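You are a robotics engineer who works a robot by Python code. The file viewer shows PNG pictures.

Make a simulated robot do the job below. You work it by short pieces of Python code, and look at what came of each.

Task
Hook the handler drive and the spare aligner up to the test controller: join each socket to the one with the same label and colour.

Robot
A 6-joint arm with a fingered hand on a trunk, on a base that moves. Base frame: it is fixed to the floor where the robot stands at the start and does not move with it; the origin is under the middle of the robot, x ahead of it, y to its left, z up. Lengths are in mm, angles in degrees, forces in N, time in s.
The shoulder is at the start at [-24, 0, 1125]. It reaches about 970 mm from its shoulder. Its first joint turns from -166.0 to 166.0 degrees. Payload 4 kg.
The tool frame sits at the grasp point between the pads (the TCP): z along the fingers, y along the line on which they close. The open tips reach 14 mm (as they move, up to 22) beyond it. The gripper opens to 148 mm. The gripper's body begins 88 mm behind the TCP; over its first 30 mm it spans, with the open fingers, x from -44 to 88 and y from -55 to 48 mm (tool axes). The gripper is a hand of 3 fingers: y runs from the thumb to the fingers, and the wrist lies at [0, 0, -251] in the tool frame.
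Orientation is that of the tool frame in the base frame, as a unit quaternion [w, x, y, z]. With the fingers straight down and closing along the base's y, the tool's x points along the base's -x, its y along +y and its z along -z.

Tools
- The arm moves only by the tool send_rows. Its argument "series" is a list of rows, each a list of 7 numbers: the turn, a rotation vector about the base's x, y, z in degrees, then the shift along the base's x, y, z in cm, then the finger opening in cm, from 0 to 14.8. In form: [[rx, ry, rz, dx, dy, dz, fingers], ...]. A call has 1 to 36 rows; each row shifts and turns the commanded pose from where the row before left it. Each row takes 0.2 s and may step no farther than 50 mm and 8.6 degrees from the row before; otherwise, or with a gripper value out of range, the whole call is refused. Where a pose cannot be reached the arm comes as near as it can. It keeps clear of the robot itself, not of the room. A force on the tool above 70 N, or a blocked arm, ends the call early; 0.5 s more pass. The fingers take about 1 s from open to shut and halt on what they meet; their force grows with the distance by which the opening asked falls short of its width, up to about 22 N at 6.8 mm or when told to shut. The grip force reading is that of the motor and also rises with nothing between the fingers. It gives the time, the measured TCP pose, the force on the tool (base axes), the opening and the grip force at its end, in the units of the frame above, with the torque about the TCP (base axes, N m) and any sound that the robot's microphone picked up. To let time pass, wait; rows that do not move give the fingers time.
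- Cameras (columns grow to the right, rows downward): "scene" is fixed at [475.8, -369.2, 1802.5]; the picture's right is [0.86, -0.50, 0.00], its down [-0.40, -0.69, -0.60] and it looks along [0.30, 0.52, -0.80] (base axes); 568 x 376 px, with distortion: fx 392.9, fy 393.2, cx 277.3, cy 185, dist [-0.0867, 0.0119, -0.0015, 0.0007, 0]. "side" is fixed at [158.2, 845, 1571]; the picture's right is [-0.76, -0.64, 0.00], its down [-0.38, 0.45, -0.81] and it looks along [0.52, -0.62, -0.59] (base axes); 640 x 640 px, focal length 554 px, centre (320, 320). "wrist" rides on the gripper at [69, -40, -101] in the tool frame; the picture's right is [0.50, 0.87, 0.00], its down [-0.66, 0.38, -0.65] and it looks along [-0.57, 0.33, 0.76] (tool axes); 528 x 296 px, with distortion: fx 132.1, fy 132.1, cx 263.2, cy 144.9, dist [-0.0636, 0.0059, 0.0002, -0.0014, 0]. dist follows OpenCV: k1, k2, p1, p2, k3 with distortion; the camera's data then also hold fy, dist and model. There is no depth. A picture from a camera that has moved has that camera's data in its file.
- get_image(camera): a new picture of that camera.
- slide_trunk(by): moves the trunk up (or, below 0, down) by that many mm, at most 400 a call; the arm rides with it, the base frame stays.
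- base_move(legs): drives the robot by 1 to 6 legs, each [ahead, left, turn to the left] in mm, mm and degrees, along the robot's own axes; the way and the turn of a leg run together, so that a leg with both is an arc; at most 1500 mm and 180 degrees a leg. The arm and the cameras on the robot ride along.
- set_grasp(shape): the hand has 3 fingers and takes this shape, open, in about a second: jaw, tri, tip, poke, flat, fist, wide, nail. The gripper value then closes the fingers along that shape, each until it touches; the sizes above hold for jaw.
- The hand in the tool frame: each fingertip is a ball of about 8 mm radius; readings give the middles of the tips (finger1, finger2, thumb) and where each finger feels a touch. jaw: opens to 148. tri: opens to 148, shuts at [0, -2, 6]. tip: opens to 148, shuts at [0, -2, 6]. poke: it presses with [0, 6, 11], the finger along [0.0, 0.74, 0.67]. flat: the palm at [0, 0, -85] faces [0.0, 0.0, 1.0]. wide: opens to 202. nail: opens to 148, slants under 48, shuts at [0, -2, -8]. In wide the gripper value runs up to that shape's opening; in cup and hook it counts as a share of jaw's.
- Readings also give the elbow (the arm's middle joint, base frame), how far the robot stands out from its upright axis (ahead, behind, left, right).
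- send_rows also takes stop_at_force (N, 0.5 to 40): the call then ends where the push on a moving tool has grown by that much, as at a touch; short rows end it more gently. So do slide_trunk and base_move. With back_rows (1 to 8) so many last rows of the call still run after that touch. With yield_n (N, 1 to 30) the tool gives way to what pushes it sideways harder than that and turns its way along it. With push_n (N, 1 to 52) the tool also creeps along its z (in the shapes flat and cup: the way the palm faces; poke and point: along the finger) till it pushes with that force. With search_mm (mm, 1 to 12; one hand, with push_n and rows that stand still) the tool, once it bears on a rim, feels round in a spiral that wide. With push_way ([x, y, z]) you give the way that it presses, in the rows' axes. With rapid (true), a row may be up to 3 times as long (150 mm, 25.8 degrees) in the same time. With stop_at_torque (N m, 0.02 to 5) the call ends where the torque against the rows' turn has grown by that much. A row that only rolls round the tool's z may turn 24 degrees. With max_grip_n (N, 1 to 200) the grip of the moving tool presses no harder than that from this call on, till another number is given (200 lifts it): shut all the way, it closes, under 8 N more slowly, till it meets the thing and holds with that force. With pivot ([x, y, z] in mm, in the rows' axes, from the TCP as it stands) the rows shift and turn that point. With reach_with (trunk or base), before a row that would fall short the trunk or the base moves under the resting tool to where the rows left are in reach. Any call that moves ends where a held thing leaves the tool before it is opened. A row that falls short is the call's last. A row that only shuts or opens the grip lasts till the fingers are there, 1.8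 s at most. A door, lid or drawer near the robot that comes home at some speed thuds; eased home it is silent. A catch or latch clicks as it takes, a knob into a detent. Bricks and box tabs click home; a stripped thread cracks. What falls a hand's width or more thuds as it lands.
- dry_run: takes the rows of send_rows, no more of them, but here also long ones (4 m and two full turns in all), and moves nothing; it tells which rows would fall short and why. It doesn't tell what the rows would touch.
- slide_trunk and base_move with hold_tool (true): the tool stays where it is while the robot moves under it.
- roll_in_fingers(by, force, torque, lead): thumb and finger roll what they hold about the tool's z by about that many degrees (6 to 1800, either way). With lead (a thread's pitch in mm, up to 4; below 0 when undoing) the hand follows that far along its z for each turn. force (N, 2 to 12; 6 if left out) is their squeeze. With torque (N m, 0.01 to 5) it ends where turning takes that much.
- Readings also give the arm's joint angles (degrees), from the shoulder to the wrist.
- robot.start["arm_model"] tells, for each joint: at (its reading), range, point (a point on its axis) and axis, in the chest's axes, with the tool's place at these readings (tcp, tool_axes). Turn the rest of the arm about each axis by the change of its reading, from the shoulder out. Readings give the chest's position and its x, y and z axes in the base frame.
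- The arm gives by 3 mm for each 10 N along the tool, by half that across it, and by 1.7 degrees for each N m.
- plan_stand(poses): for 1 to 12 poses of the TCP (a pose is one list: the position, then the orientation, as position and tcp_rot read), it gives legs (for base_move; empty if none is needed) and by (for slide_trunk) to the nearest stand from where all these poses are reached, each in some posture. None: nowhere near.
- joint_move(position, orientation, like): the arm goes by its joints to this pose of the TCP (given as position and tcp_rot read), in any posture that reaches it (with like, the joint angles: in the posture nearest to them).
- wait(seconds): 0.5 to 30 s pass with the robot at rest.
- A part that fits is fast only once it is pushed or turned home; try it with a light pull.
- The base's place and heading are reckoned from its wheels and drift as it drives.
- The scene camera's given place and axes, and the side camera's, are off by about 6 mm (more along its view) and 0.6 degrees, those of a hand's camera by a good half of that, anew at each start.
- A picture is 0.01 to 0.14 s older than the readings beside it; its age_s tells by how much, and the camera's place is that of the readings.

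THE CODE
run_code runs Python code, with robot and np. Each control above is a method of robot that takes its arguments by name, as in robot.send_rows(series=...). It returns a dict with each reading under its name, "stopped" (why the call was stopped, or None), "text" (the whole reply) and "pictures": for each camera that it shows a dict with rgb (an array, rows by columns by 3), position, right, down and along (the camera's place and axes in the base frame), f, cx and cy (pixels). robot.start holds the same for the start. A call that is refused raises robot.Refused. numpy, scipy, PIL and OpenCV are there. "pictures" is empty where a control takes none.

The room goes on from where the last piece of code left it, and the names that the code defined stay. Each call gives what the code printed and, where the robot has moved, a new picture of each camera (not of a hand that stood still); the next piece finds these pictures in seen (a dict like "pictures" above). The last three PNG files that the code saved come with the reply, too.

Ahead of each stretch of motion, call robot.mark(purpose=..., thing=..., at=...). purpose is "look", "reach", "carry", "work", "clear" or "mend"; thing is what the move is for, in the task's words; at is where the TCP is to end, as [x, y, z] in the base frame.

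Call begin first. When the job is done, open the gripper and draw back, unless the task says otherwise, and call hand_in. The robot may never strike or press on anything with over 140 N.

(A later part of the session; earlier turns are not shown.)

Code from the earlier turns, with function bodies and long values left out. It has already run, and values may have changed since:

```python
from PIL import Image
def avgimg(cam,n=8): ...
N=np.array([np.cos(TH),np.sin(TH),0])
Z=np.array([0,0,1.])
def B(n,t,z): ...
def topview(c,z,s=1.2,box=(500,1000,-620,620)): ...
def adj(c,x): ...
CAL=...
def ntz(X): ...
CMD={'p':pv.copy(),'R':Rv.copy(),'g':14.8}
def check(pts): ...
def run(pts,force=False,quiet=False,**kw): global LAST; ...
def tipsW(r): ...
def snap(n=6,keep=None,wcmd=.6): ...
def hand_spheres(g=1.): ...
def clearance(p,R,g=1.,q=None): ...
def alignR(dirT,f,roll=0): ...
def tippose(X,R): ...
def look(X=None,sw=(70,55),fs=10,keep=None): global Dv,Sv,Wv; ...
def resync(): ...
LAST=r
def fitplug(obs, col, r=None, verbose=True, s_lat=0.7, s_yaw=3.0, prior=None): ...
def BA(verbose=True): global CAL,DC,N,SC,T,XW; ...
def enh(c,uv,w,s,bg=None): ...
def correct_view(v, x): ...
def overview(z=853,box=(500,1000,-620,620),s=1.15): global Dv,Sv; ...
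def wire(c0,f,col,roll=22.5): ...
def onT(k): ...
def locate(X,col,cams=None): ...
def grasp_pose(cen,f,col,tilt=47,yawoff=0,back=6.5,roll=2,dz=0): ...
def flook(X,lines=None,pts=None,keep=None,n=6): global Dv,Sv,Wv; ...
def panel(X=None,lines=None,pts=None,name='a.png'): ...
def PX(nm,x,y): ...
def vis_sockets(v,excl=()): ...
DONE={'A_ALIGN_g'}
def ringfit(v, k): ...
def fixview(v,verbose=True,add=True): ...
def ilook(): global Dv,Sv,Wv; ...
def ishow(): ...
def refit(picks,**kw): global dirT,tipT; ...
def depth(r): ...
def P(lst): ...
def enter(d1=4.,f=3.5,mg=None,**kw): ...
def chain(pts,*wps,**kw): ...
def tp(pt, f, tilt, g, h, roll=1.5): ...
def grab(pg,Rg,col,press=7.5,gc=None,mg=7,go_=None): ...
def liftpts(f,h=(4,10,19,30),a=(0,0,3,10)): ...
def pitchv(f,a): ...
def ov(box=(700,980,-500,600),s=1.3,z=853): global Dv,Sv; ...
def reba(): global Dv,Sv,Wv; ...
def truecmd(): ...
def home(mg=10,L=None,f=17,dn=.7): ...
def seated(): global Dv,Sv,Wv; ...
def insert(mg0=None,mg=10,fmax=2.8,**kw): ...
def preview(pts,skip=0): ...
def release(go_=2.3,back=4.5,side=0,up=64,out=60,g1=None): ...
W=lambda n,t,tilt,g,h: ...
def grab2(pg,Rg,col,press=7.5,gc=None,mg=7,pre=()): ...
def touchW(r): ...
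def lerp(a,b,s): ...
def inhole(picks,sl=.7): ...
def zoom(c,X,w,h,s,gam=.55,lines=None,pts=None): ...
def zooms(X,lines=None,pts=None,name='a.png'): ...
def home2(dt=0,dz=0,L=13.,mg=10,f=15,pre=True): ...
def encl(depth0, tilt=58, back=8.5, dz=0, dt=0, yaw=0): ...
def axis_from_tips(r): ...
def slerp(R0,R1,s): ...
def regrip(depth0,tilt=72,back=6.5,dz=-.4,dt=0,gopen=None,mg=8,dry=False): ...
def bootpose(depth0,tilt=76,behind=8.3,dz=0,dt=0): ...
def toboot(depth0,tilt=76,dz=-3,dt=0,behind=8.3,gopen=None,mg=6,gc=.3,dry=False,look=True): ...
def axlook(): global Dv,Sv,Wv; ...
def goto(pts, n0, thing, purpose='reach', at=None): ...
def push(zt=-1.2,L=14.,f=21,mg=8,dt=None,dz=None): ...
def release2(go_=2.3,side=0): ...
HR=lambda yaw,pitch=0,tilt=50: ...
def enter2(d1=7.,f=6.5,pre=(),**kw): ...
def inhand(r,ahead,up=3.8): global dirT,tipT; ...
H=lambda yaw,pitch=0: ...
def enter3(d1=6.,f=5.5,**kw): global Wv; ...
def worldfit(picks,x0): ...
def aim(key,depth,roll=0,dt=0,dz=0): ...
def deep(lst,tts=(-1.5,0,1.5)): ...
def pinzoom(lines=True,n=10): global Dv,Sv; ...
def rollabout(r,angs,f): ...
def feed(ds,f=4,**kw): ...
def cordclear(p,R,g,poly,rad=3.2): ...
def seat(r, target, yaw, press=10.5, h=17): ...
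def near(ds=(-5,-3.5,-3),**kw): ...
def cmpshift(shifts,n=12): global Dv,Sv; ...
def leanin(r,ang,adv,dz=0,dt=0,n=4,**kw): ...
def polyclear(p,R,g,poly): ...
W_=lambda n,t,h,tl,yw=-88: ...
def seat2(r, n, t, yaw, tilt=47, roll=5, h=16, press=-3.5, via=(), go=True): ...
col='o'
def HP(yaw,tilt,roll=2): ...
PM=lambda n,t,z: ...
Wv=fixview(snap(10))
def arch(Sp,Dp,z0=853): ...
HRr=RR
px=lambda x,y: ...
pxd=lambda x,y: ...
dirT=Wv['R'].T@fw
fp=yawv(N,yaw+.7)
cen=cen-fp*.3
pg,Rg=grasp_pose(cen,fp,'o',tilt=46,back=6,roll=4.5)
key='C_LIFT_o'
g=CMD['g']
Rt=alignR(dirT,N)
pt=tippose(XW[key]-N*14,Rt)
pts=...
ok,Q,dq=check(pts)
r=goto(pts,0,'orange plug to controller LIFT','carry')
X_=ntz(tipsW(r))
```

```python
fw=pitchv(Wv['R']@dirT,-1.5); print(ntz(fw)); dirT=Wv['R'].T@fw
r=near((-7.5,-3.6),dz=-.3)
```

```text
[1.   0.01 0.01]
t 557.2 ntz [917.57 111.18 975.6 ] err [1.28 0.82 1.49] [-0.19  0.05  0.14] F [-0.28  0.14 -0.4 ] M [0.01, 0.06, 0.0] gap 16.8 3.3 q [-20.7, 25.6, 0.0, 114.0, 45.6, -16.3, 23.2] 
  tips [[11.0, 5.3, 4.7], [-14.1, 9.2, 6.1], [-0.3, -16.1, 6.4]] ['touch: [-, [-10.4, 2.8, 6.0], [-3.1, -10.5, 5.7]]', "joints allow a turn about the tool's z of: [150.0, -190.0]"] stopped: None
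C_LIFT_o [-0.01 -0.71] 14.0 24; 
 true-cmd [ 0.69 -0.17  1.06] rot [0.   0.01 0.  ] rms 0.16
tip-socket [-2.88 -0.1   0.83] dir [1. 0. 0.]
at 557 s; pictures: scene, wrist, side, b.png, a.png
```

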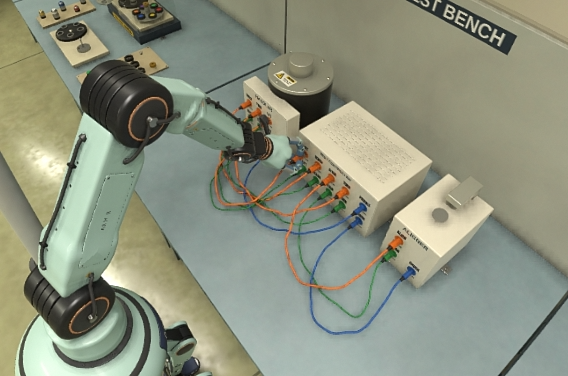

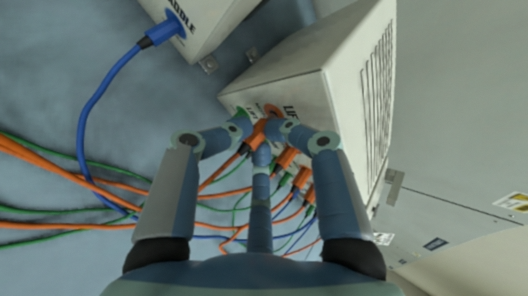

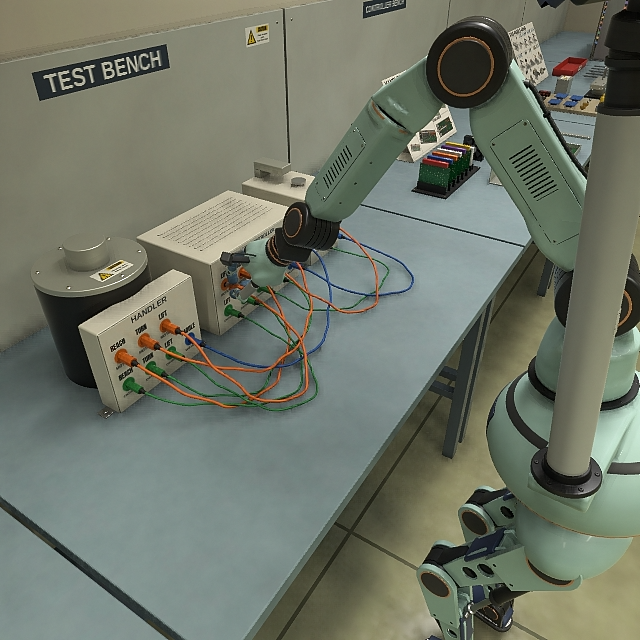

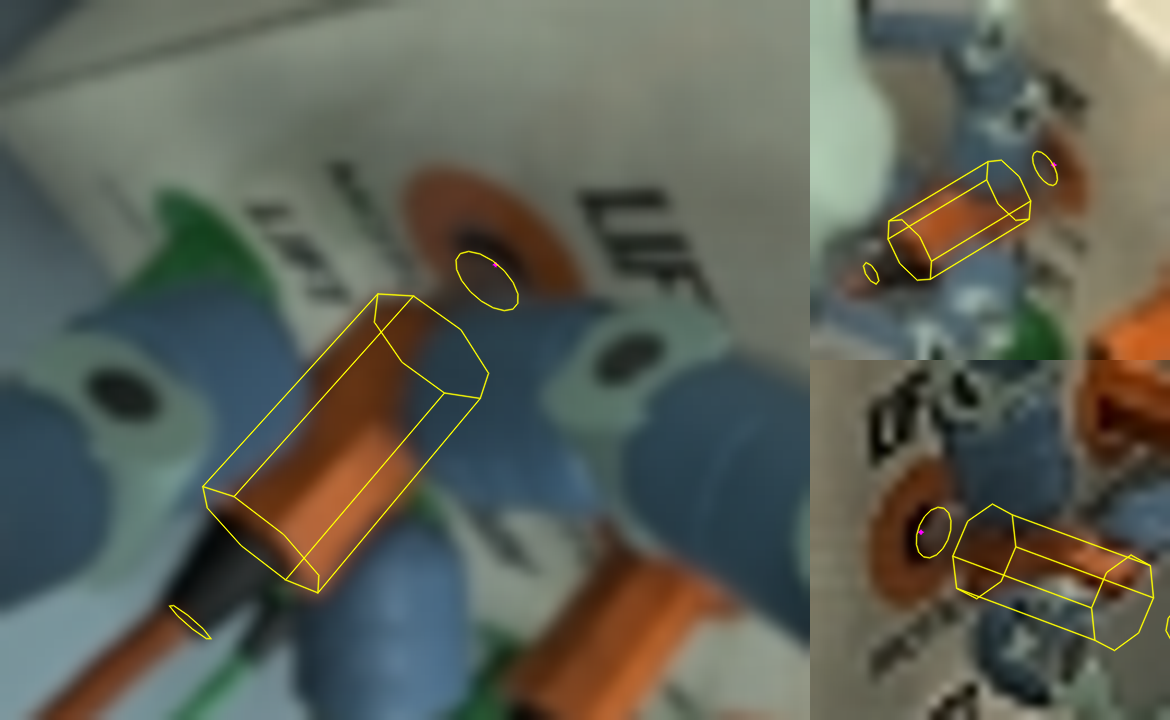

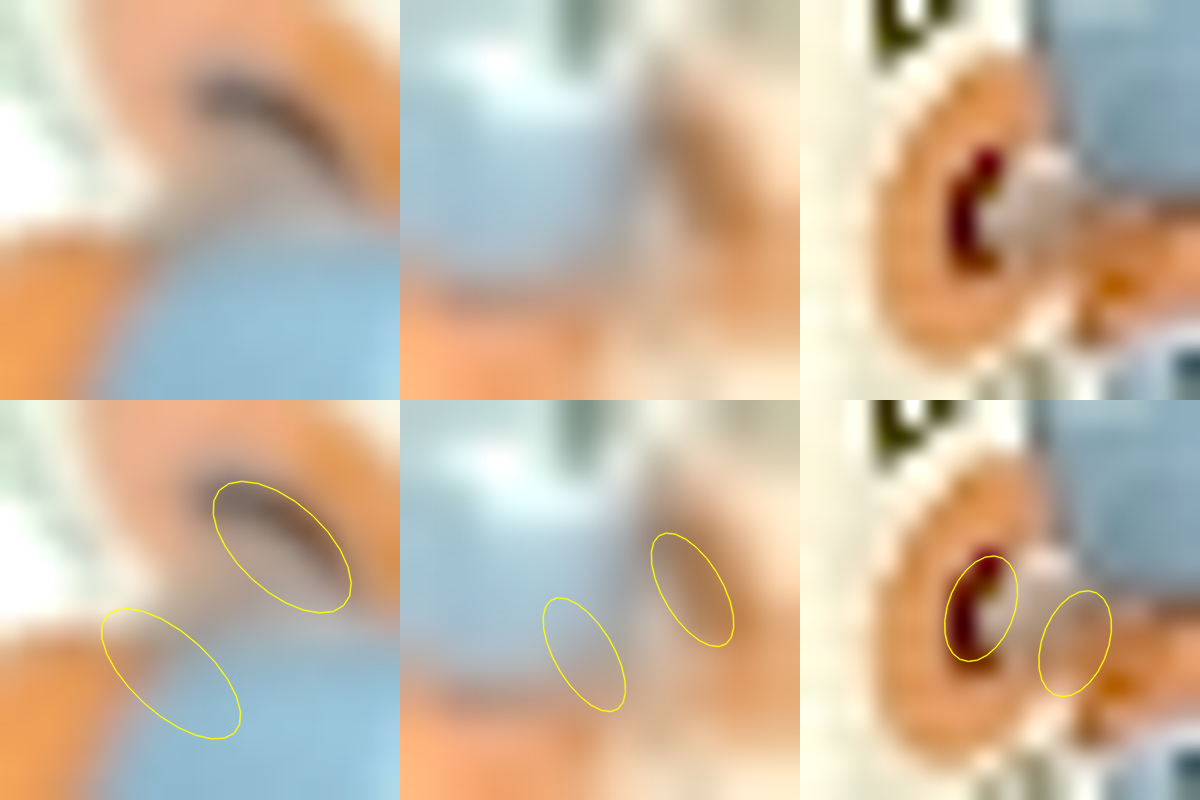

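```python
r=feed((-2.4,-.8,.8,2.4,4,5.4,6.8,7.8,7.8),f=6,dz=-.6)
print(ntz(Wv['p']+np.array(LAST['fingertips'])@Wv['R'].T-XW[key]))
```

```text
t 559.2 ntz [925.95 111.28 973.6 ] err [-1.73  0.92 -0.21] [-0.14  0.04  0.04] F [-3.6   0.27  2.4 ] M [0.03, 0.02, 0.0] gap 17.6 6.6 q [-20.4, 26.7, 0.0, 112.2, 46.7, -15.6, 21.8] 
  tips [[9.4, 6.3, 2.9], [-13.4, 7.9, 4.8], [-0.3, -16.1, 6.4]] ['touch: [[8.4, 5.8, 12.7], [-11.9, 2.4, 5.3], [-3.6, -11.1, 5.6]]', "joints allow a turn about the tool's z of: [150.0, -190.0]"] stopped: None

 true-cmd [-0.53 -0.43  0.13] rot [0. 0. 0.] rms None
hand says [ 7.28 -0.37 -0.44]
[[-15.18  -0.72  17.88]
 [-27.18 -13.47   3.07]
 [-26.39  13.86   1.46]]
at 559 s; pictures: scene, wrist, side, a.png
```

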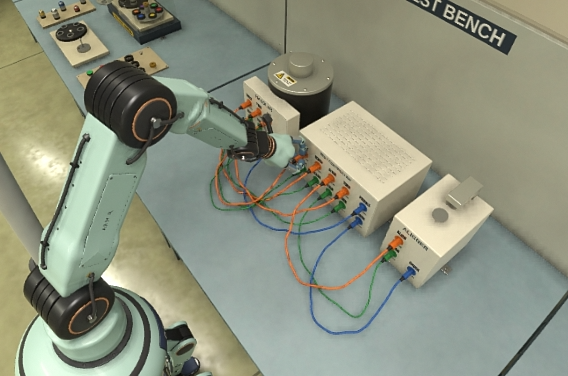

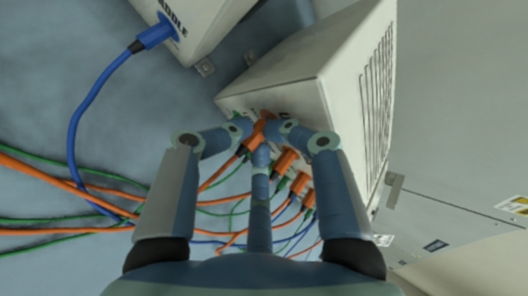

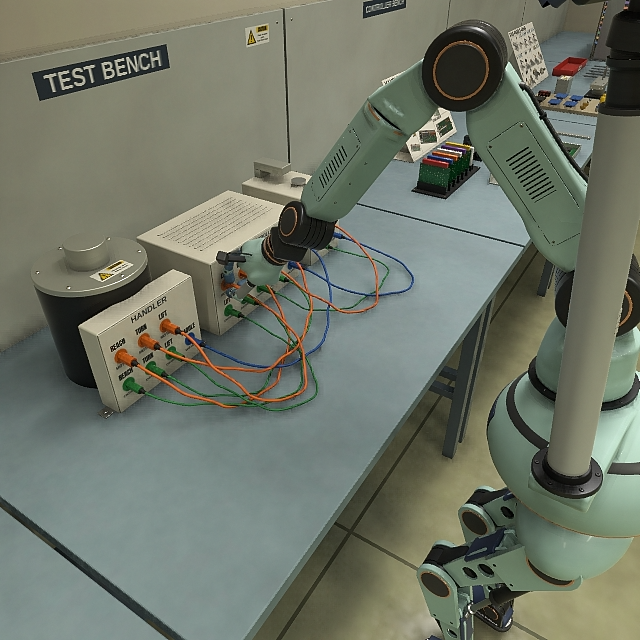

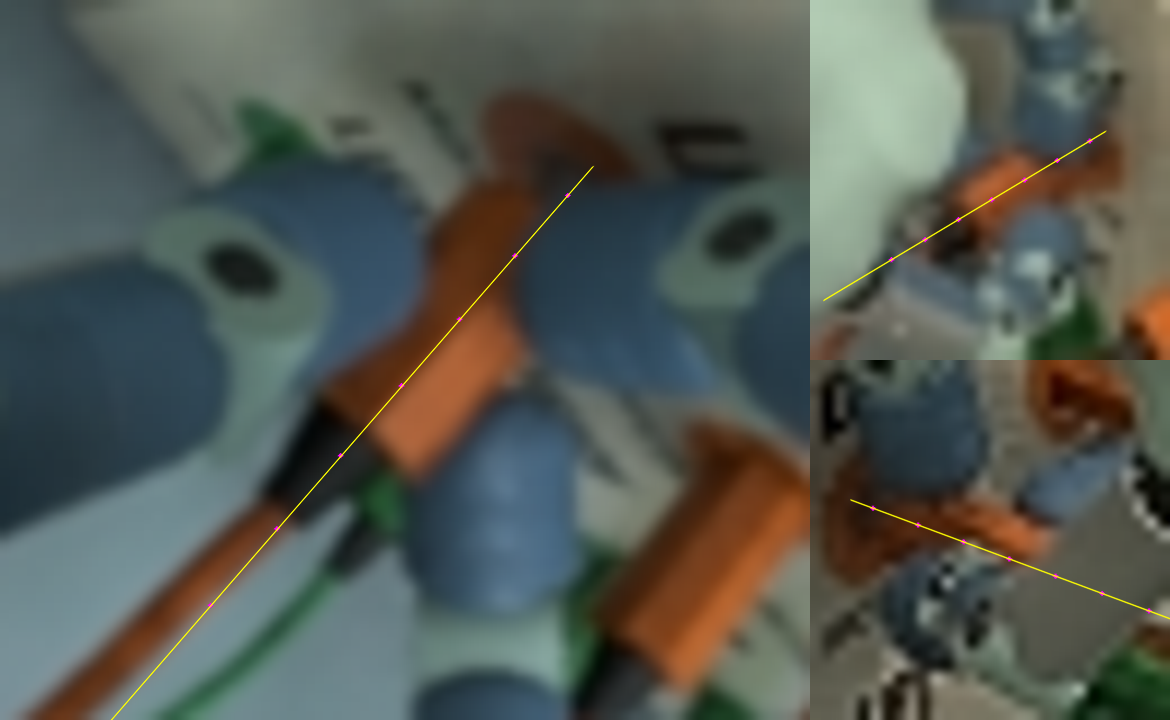

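```python
deep([('W',52.7,281,511,.3),('W',41.2,357,434,.5),('S',52.7,932,246,.5)],tts=(-3,-1.5,0,1.5))
```

```text
rear t -3 depth 4.8 rear z -6.0 [ 0.8  0.5 -0.7 -0.3  1.4  2.3]
rear t -1.5 depth 4.7 rear z -3.7 [ 0.4  0.4 -0.6 -0.6  0.6  0.6]
rear t 0 depth 4.4 rear z -1.4 [ 0.   0.3 -0.6 -0.9 -0.3 -1. ]
rear t 1.5 depth 4.0 rear z 0.9 [-0.3  0.2 -0.5 -1.1 -1.2 -2.7]
at 559 s; pictures: none, as the robot has not moved
```

```python
r=toboot(4.6,tilt=76,dz=-2.3,dt=.4,behind=9,mg=5.5,gc=.5)
```

```text
shift [-23.8    0.33 -12.02]
True 19.881111776198644 [-22.  38. 126.  16. -69.  55.] ((28.1, 'C', 5), (86.6, 11))
t 562.5 ntz [903.27 109.85 961.9 ] err [-0.08 -0.41 -0.02] [-0.12 -0.04 -0.05] F [ 0.96 -1.14  0.7 ] M [0.0, -0.01, -0.03] gap 8.8 3.5 q [-22.3, 38.6, 0.0, 126.7, 16.2, -69.3, 54.9] 
  tips [[12.6, 6.3, 5.5], [-11.2, 5.2, 6.7], [-0.6, -10.1, 5.7]] ['mean force: [0.07, -0.29, 0.83]', 'touch: [[7.9, 4.4, 8.8], [-6.2, 2.6, 5.9], [-1.2, -5.0, 5.8]]', "joints allow a turn about the tool's z of: [110.0, -220.0]"] stopped: None
[[914.0, 110.0, 968.5], [908.0, 104.5, 956.5], [908.0, 113.6, 957.1]]

 true-cmd [-0.8  -1.6  -0.82] rot [-0.04 -0.03 -0.01] rms 0.42
tips [[-41.0, -0.3, 11.3], [-45.0, -11.3, -9.5], [-45.6, 7.2, -7.8]] circumcentre t,z [-2.8 -0.7] radius 12.3
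at 563 s; pictures: scene, wrist, side, a.png
```

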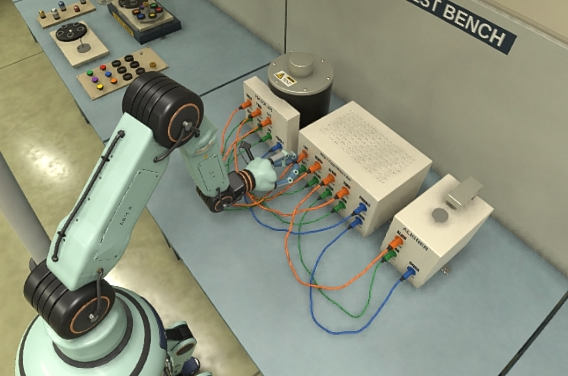

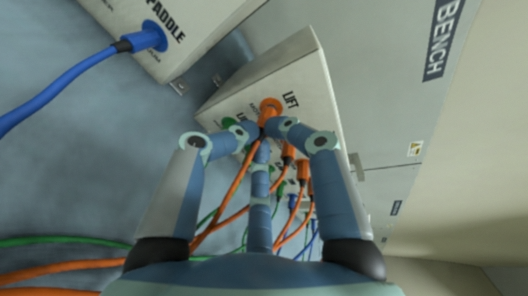

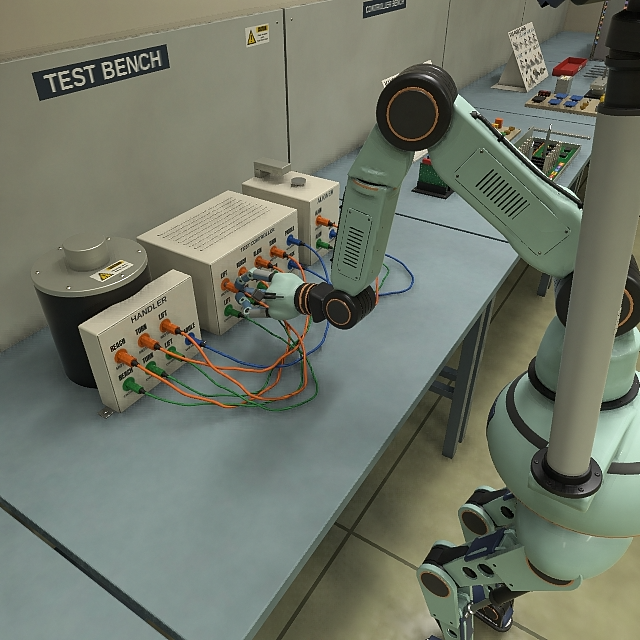

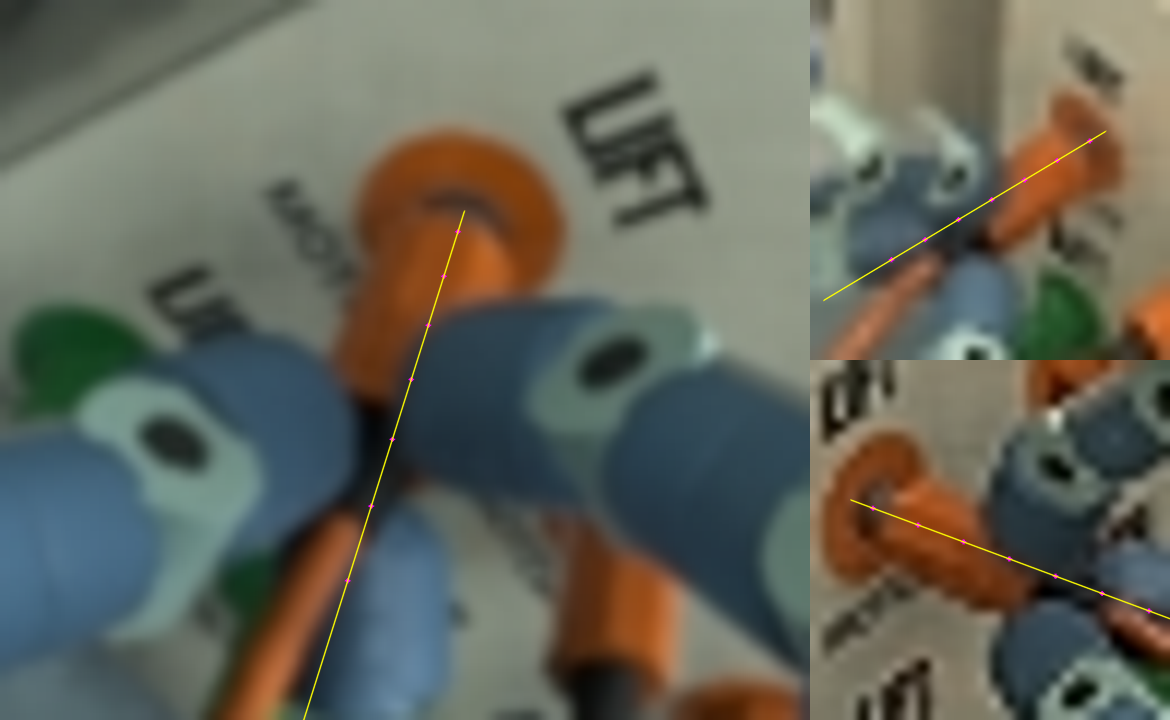

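```python
deep([('W',52.7,343,515,.3),('S',52.7,935,261,.4),('D',52.7,1103,609,.5)],tts=(-3,-1.5,0))
r=push(dt=2.0,dz=5.6,L=17.3,f=25)
```

```text
rear t -3 depth 5.6 rear z -6.0 [ 0.1  0.7  1.8 -0.6 -0.4  0.2]
rear t -1.5 depth 4.1 rear z -4.7 [-0.2  0.1 -0.2 -1.5 -0.1  0.2]
rear t 0 depth 2.6 rear z -3.3 [-0.5 -0.4 -2.3 -2.5  0.1  0.3]
correct 2.0 5.6
t 564.7 ntz [912.38 112.37 968.9 ] err [-8.27  0.11  1.38] [-0.12 -0.04 -0.05] F [-18.45   0.83   2.9 ] M [0.02, -0.08, -0.04] gap 8.7 8.4 q [-22.3, 38.1, 0.0, 125.1, 16.5, -67.2, 54.1] 
  tips [[9.2, 5.0, 3.3], [-10.7, 3.3, 4.7], [-0.6, -10.1, 5.7]] ['touch: [[6.0, 4.8, 10.7], [-6.8, 4.3, 7.4], [-0.8, -5.1, 6.3]]', "joints allow a turn about the tool's z of: [110.0, -220.0]", 'heard: snap'] stopped: None
depth [-5.74  2.2  12.78] tips [[-34.2, 2.8, 16.2], [-37.2, -5.7, -1.7], [-35.8, 10.9, 0.0]]

 true-cmd [-3.51 -0.3   0.45] rot [0. 0. 0.] rms None
tips [[-29.5, 2.4, 15.3], [-32.5, -6.1, -2.6], [-31.0, 10.5, -0.9]] circumcentre t,z [1.5 4.7] radius 10.6
SNAP 20
at 565 s; pictures: scene, wrist, side, a.png
```

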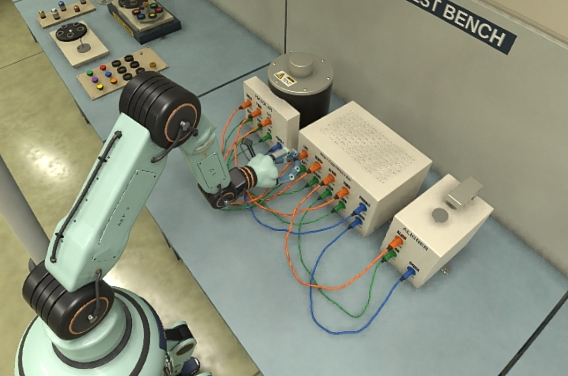

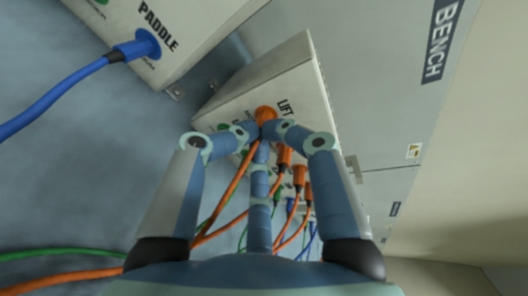

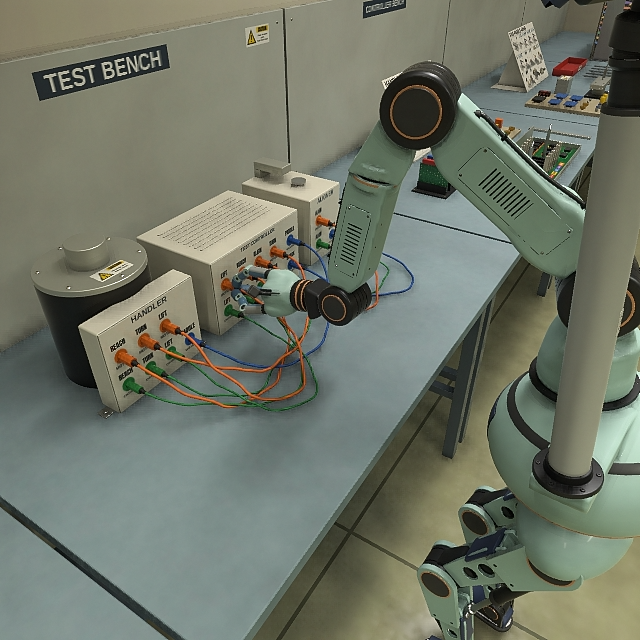

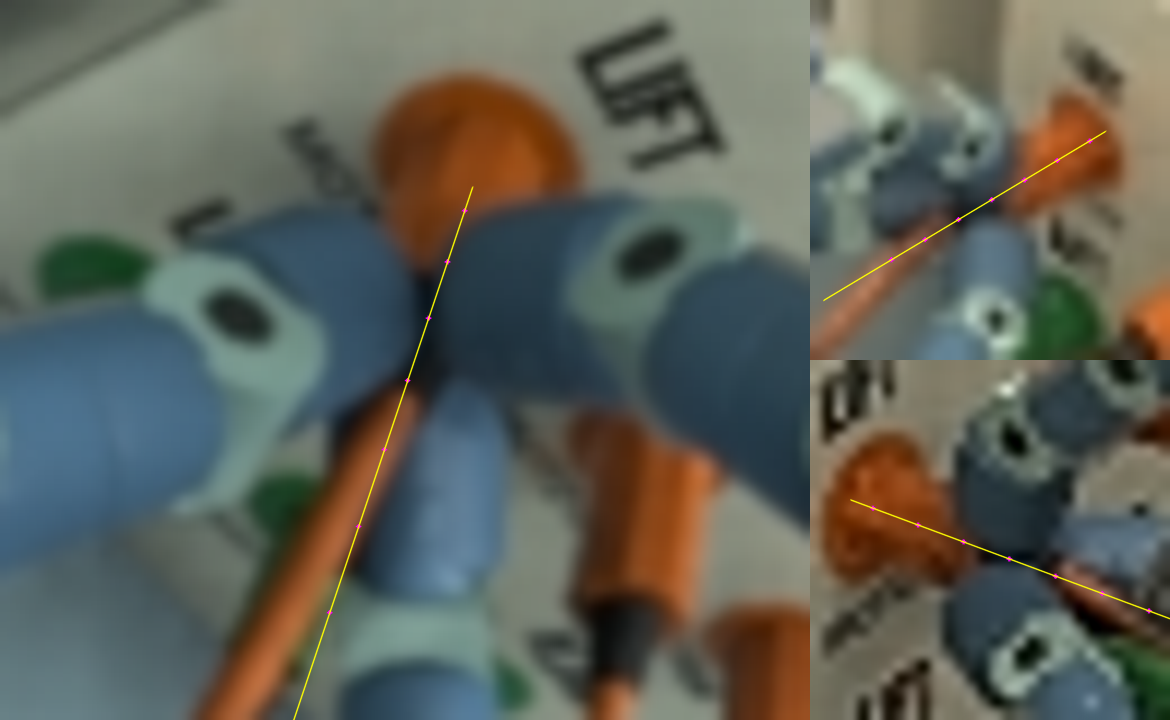

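```python
pts=release2(2.3); n0=len(pts)
pts=chain(pts,(B(850,105,1060),HR(0,0,70),4.5),(B(795,100,1150),HR(0,0,58),7),step=40,astep=7); preview(pts)
ok,Q,dq=check(pts); print(Q.round(0))
robot.mark(purpose='clear',thing='orange plug in controller LIFT',at=list(map(float,pts[-1][0])))
r=run(pts)
Sv=adj(avgimg('scene',8)[0],CAL['S']); Dv=adj(avgimg('side',8)[0],CAL['D'])
a=Image.fromarray(Dv['rgb'].astype(np.uint8)).crop((70,180,430,430)).resize((1440,1000),Image.LANCZOS); a.save('a.png')
b=Image.fromarray(Sv['rgb'].astype(np.uint8)).crop((190,70,470,345)).resize((1120,1100),Image.LANCZOS); b.save('b.png')
```

```text
rows 11 ok True dq 15 qmin [-26.  -8. 125.  16. -67.  14.] qmax [-22.  38. 138.  56. -21.  54.] box (20.2, 'C', 5) end ((178.0, 'C', 9), (269.1, 9)) table (92.4, 11)
[[-22.  38. 125.  16. -67.  54.]
 [-22.  38. 126.  16. -67.  54.]
 [-23.  37. 126.  17. -67.  54.]
 [-23.  34. 128.  17. -66.  54.]
 [-24.  30. 131.  18. -65.  53.]
 [-24.  27. 132.  19. -62.  53.]
 [-24.  19. 136.  20. -55.  51.]
 [-25.  10. 138.  24. -45.  47.]
 [-25.   1. 138.  32. -33.  39.]
 [-26.  -6. 137.  47. -24.  23.]
 [-26.  -8. 136.  56. -21.  14.]]
t 567.4 ntz [ 794.28  100.39 1150.8 ] err [-0.72  0.39  0.8 ] [-0.16  0.1  -0.04] F [-0.14 -0.28 -0.8 ] M [-0.03, -0.02, -0.02] gap 69.6 0.0 q [-26.8, -8.3, 0.0, 136.3, 57.0, -21.3, 13.2] 
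  tips [[37.3, 21.2, 6.2], [-37.8, 21.1, 4.6], [0.0, -41.7, 6.4]] ["joints allow a turn about the tool's z of: [160.0, -180.0]"] stopped: None
at 567 s; pictures: scene, wrist, side, a.png, b.png
```

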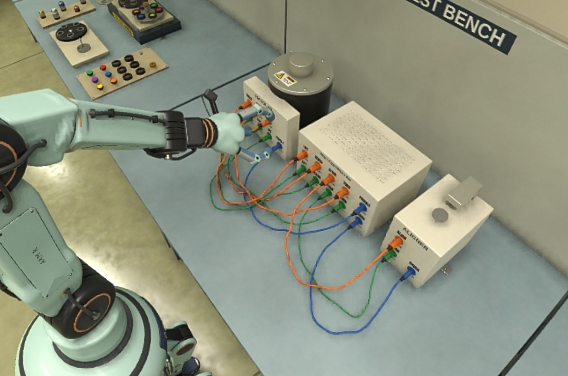

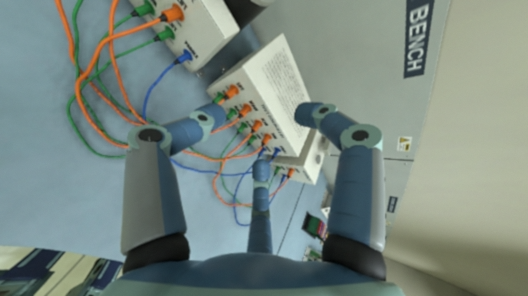

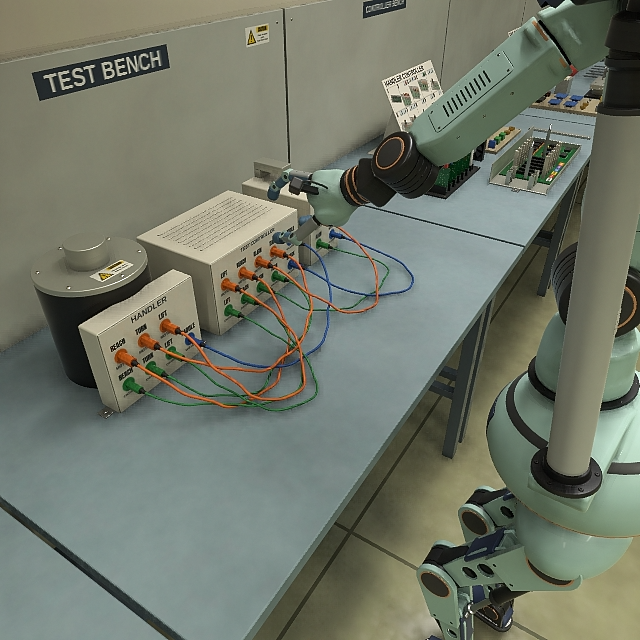

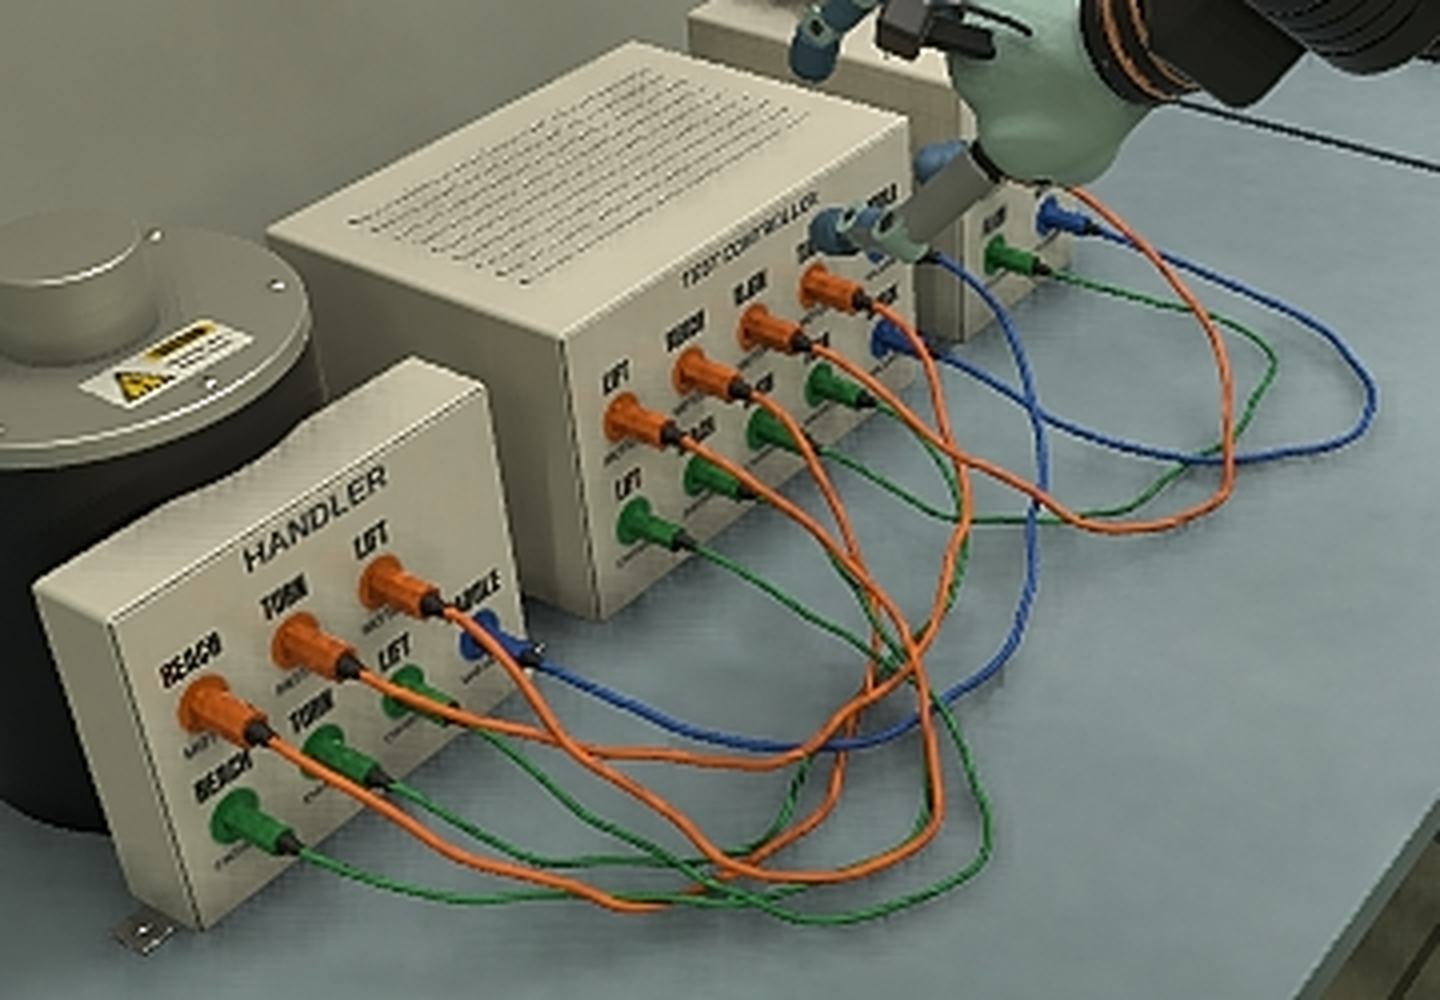

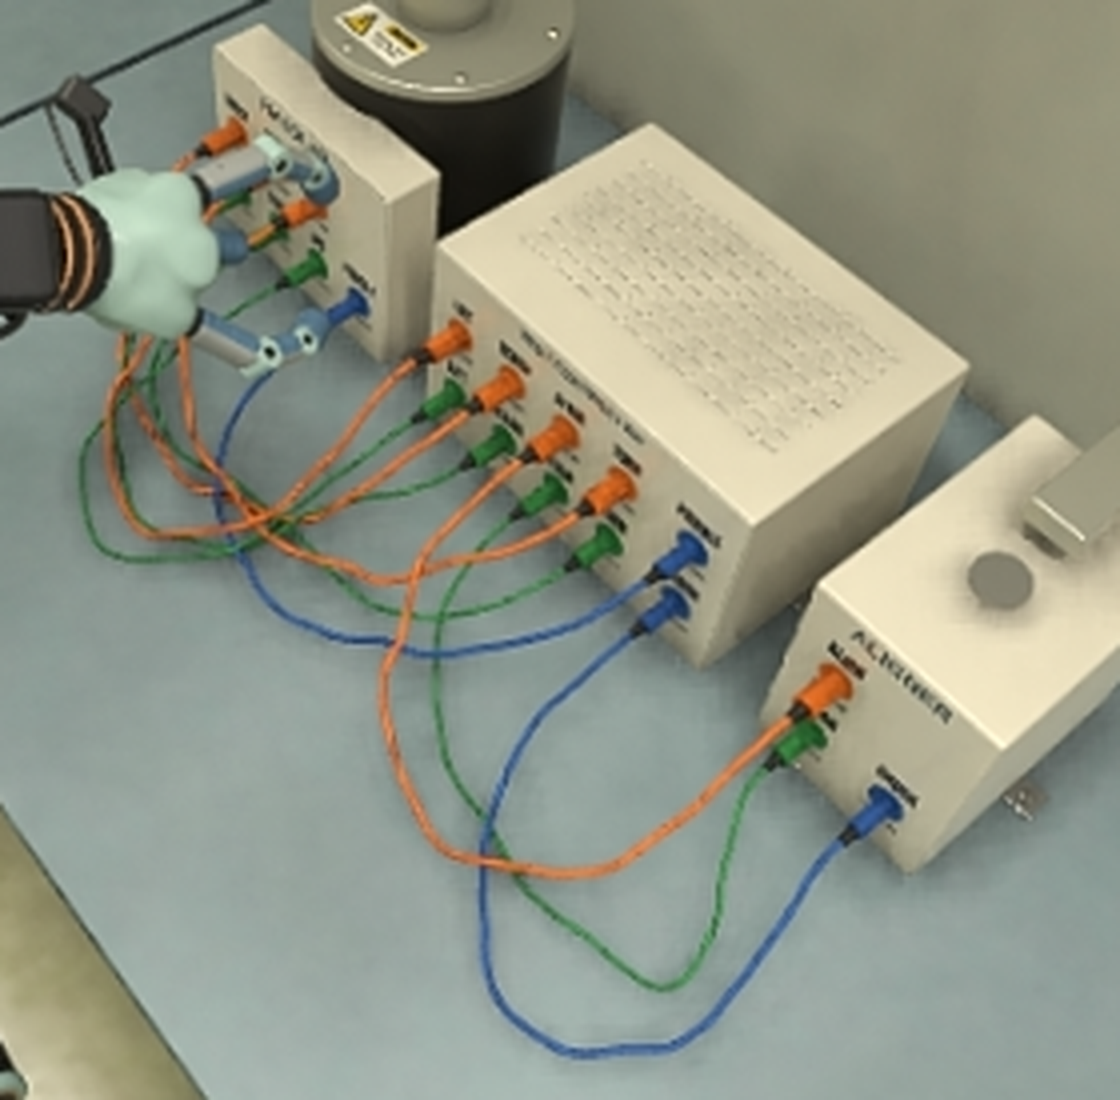

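```python
rows=[]
for z_ in (962.1,897.2):
    for c_ in (Sv,Dv):
        im=topview(c_,z_,2.0,(880,975,-340,420)).copy()
        for n_ in (952.3,952.3-30,952.3-41.5):
            y=int((975-n_)*2); im[y,::4]=(255,255,0)
        rows.append(im)
Image.fromarray(np.vstack(rows).astype(np.uint8)).save('c.png'); print(len(DONE),sorted(DONE))
```

```text
20 ['A_ALIGN_g', 'A_ALIGN_o', 'A_CHUCK_b', 'C_ALIGN_g', 'C_ALIGN_o', 'C_CHUCK_b', 'C_LIFT_g', 'C_LIFT_o', 'C_PADDLE_b', 'C_REACH_g', 'C_REACH_o', 'C_TURN_g', 'C_TURN_o', 'H_LIFT_g', 'H_LIFT_o', 'H_PADDLE_b', 'H_REACH_g', 'H_REACH_o', 'H_TURN_g', 'H_TURN_o']
at 567 s; pictures: c.png
```

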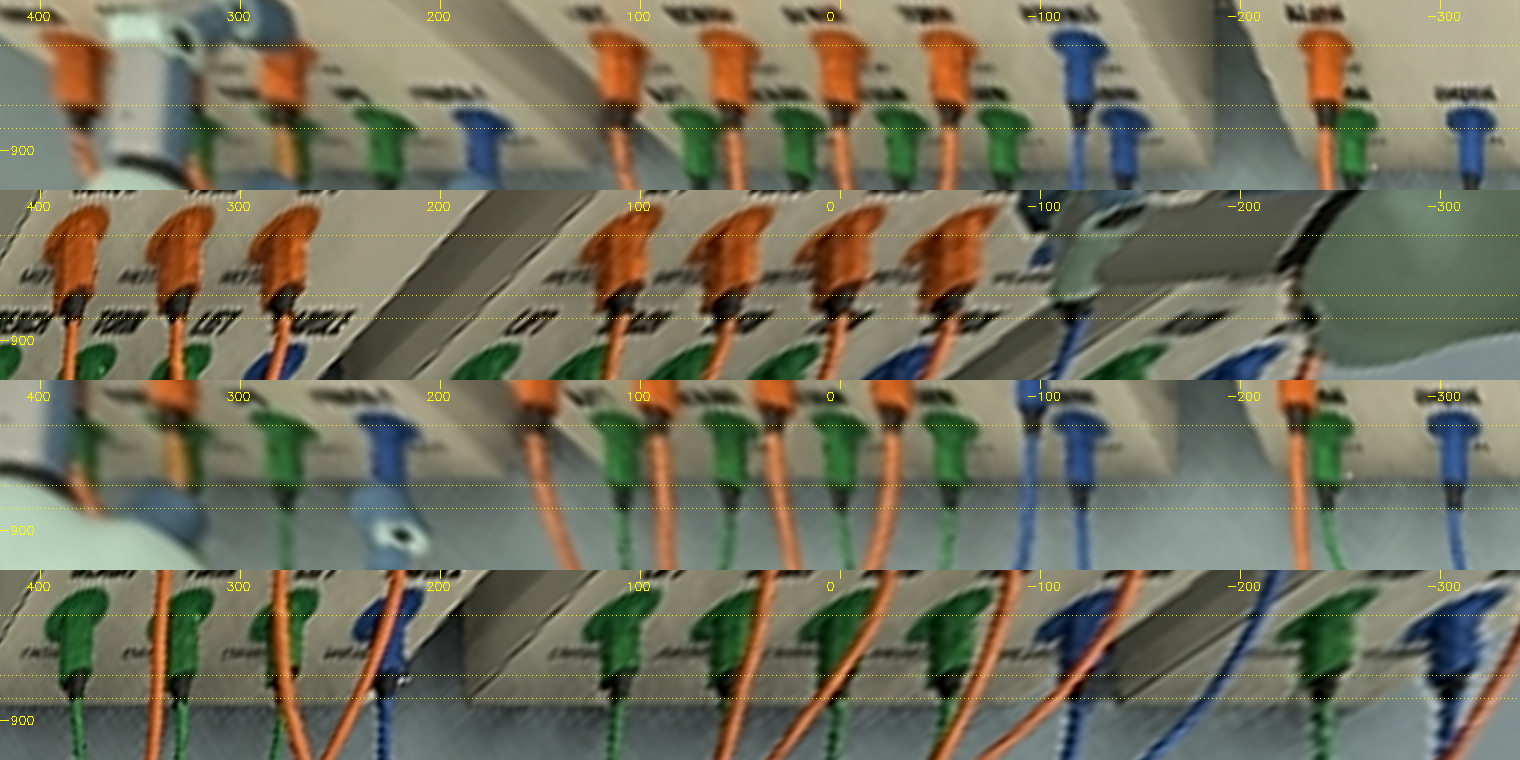

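Request:
hand_in()

```text
Handed in.
```

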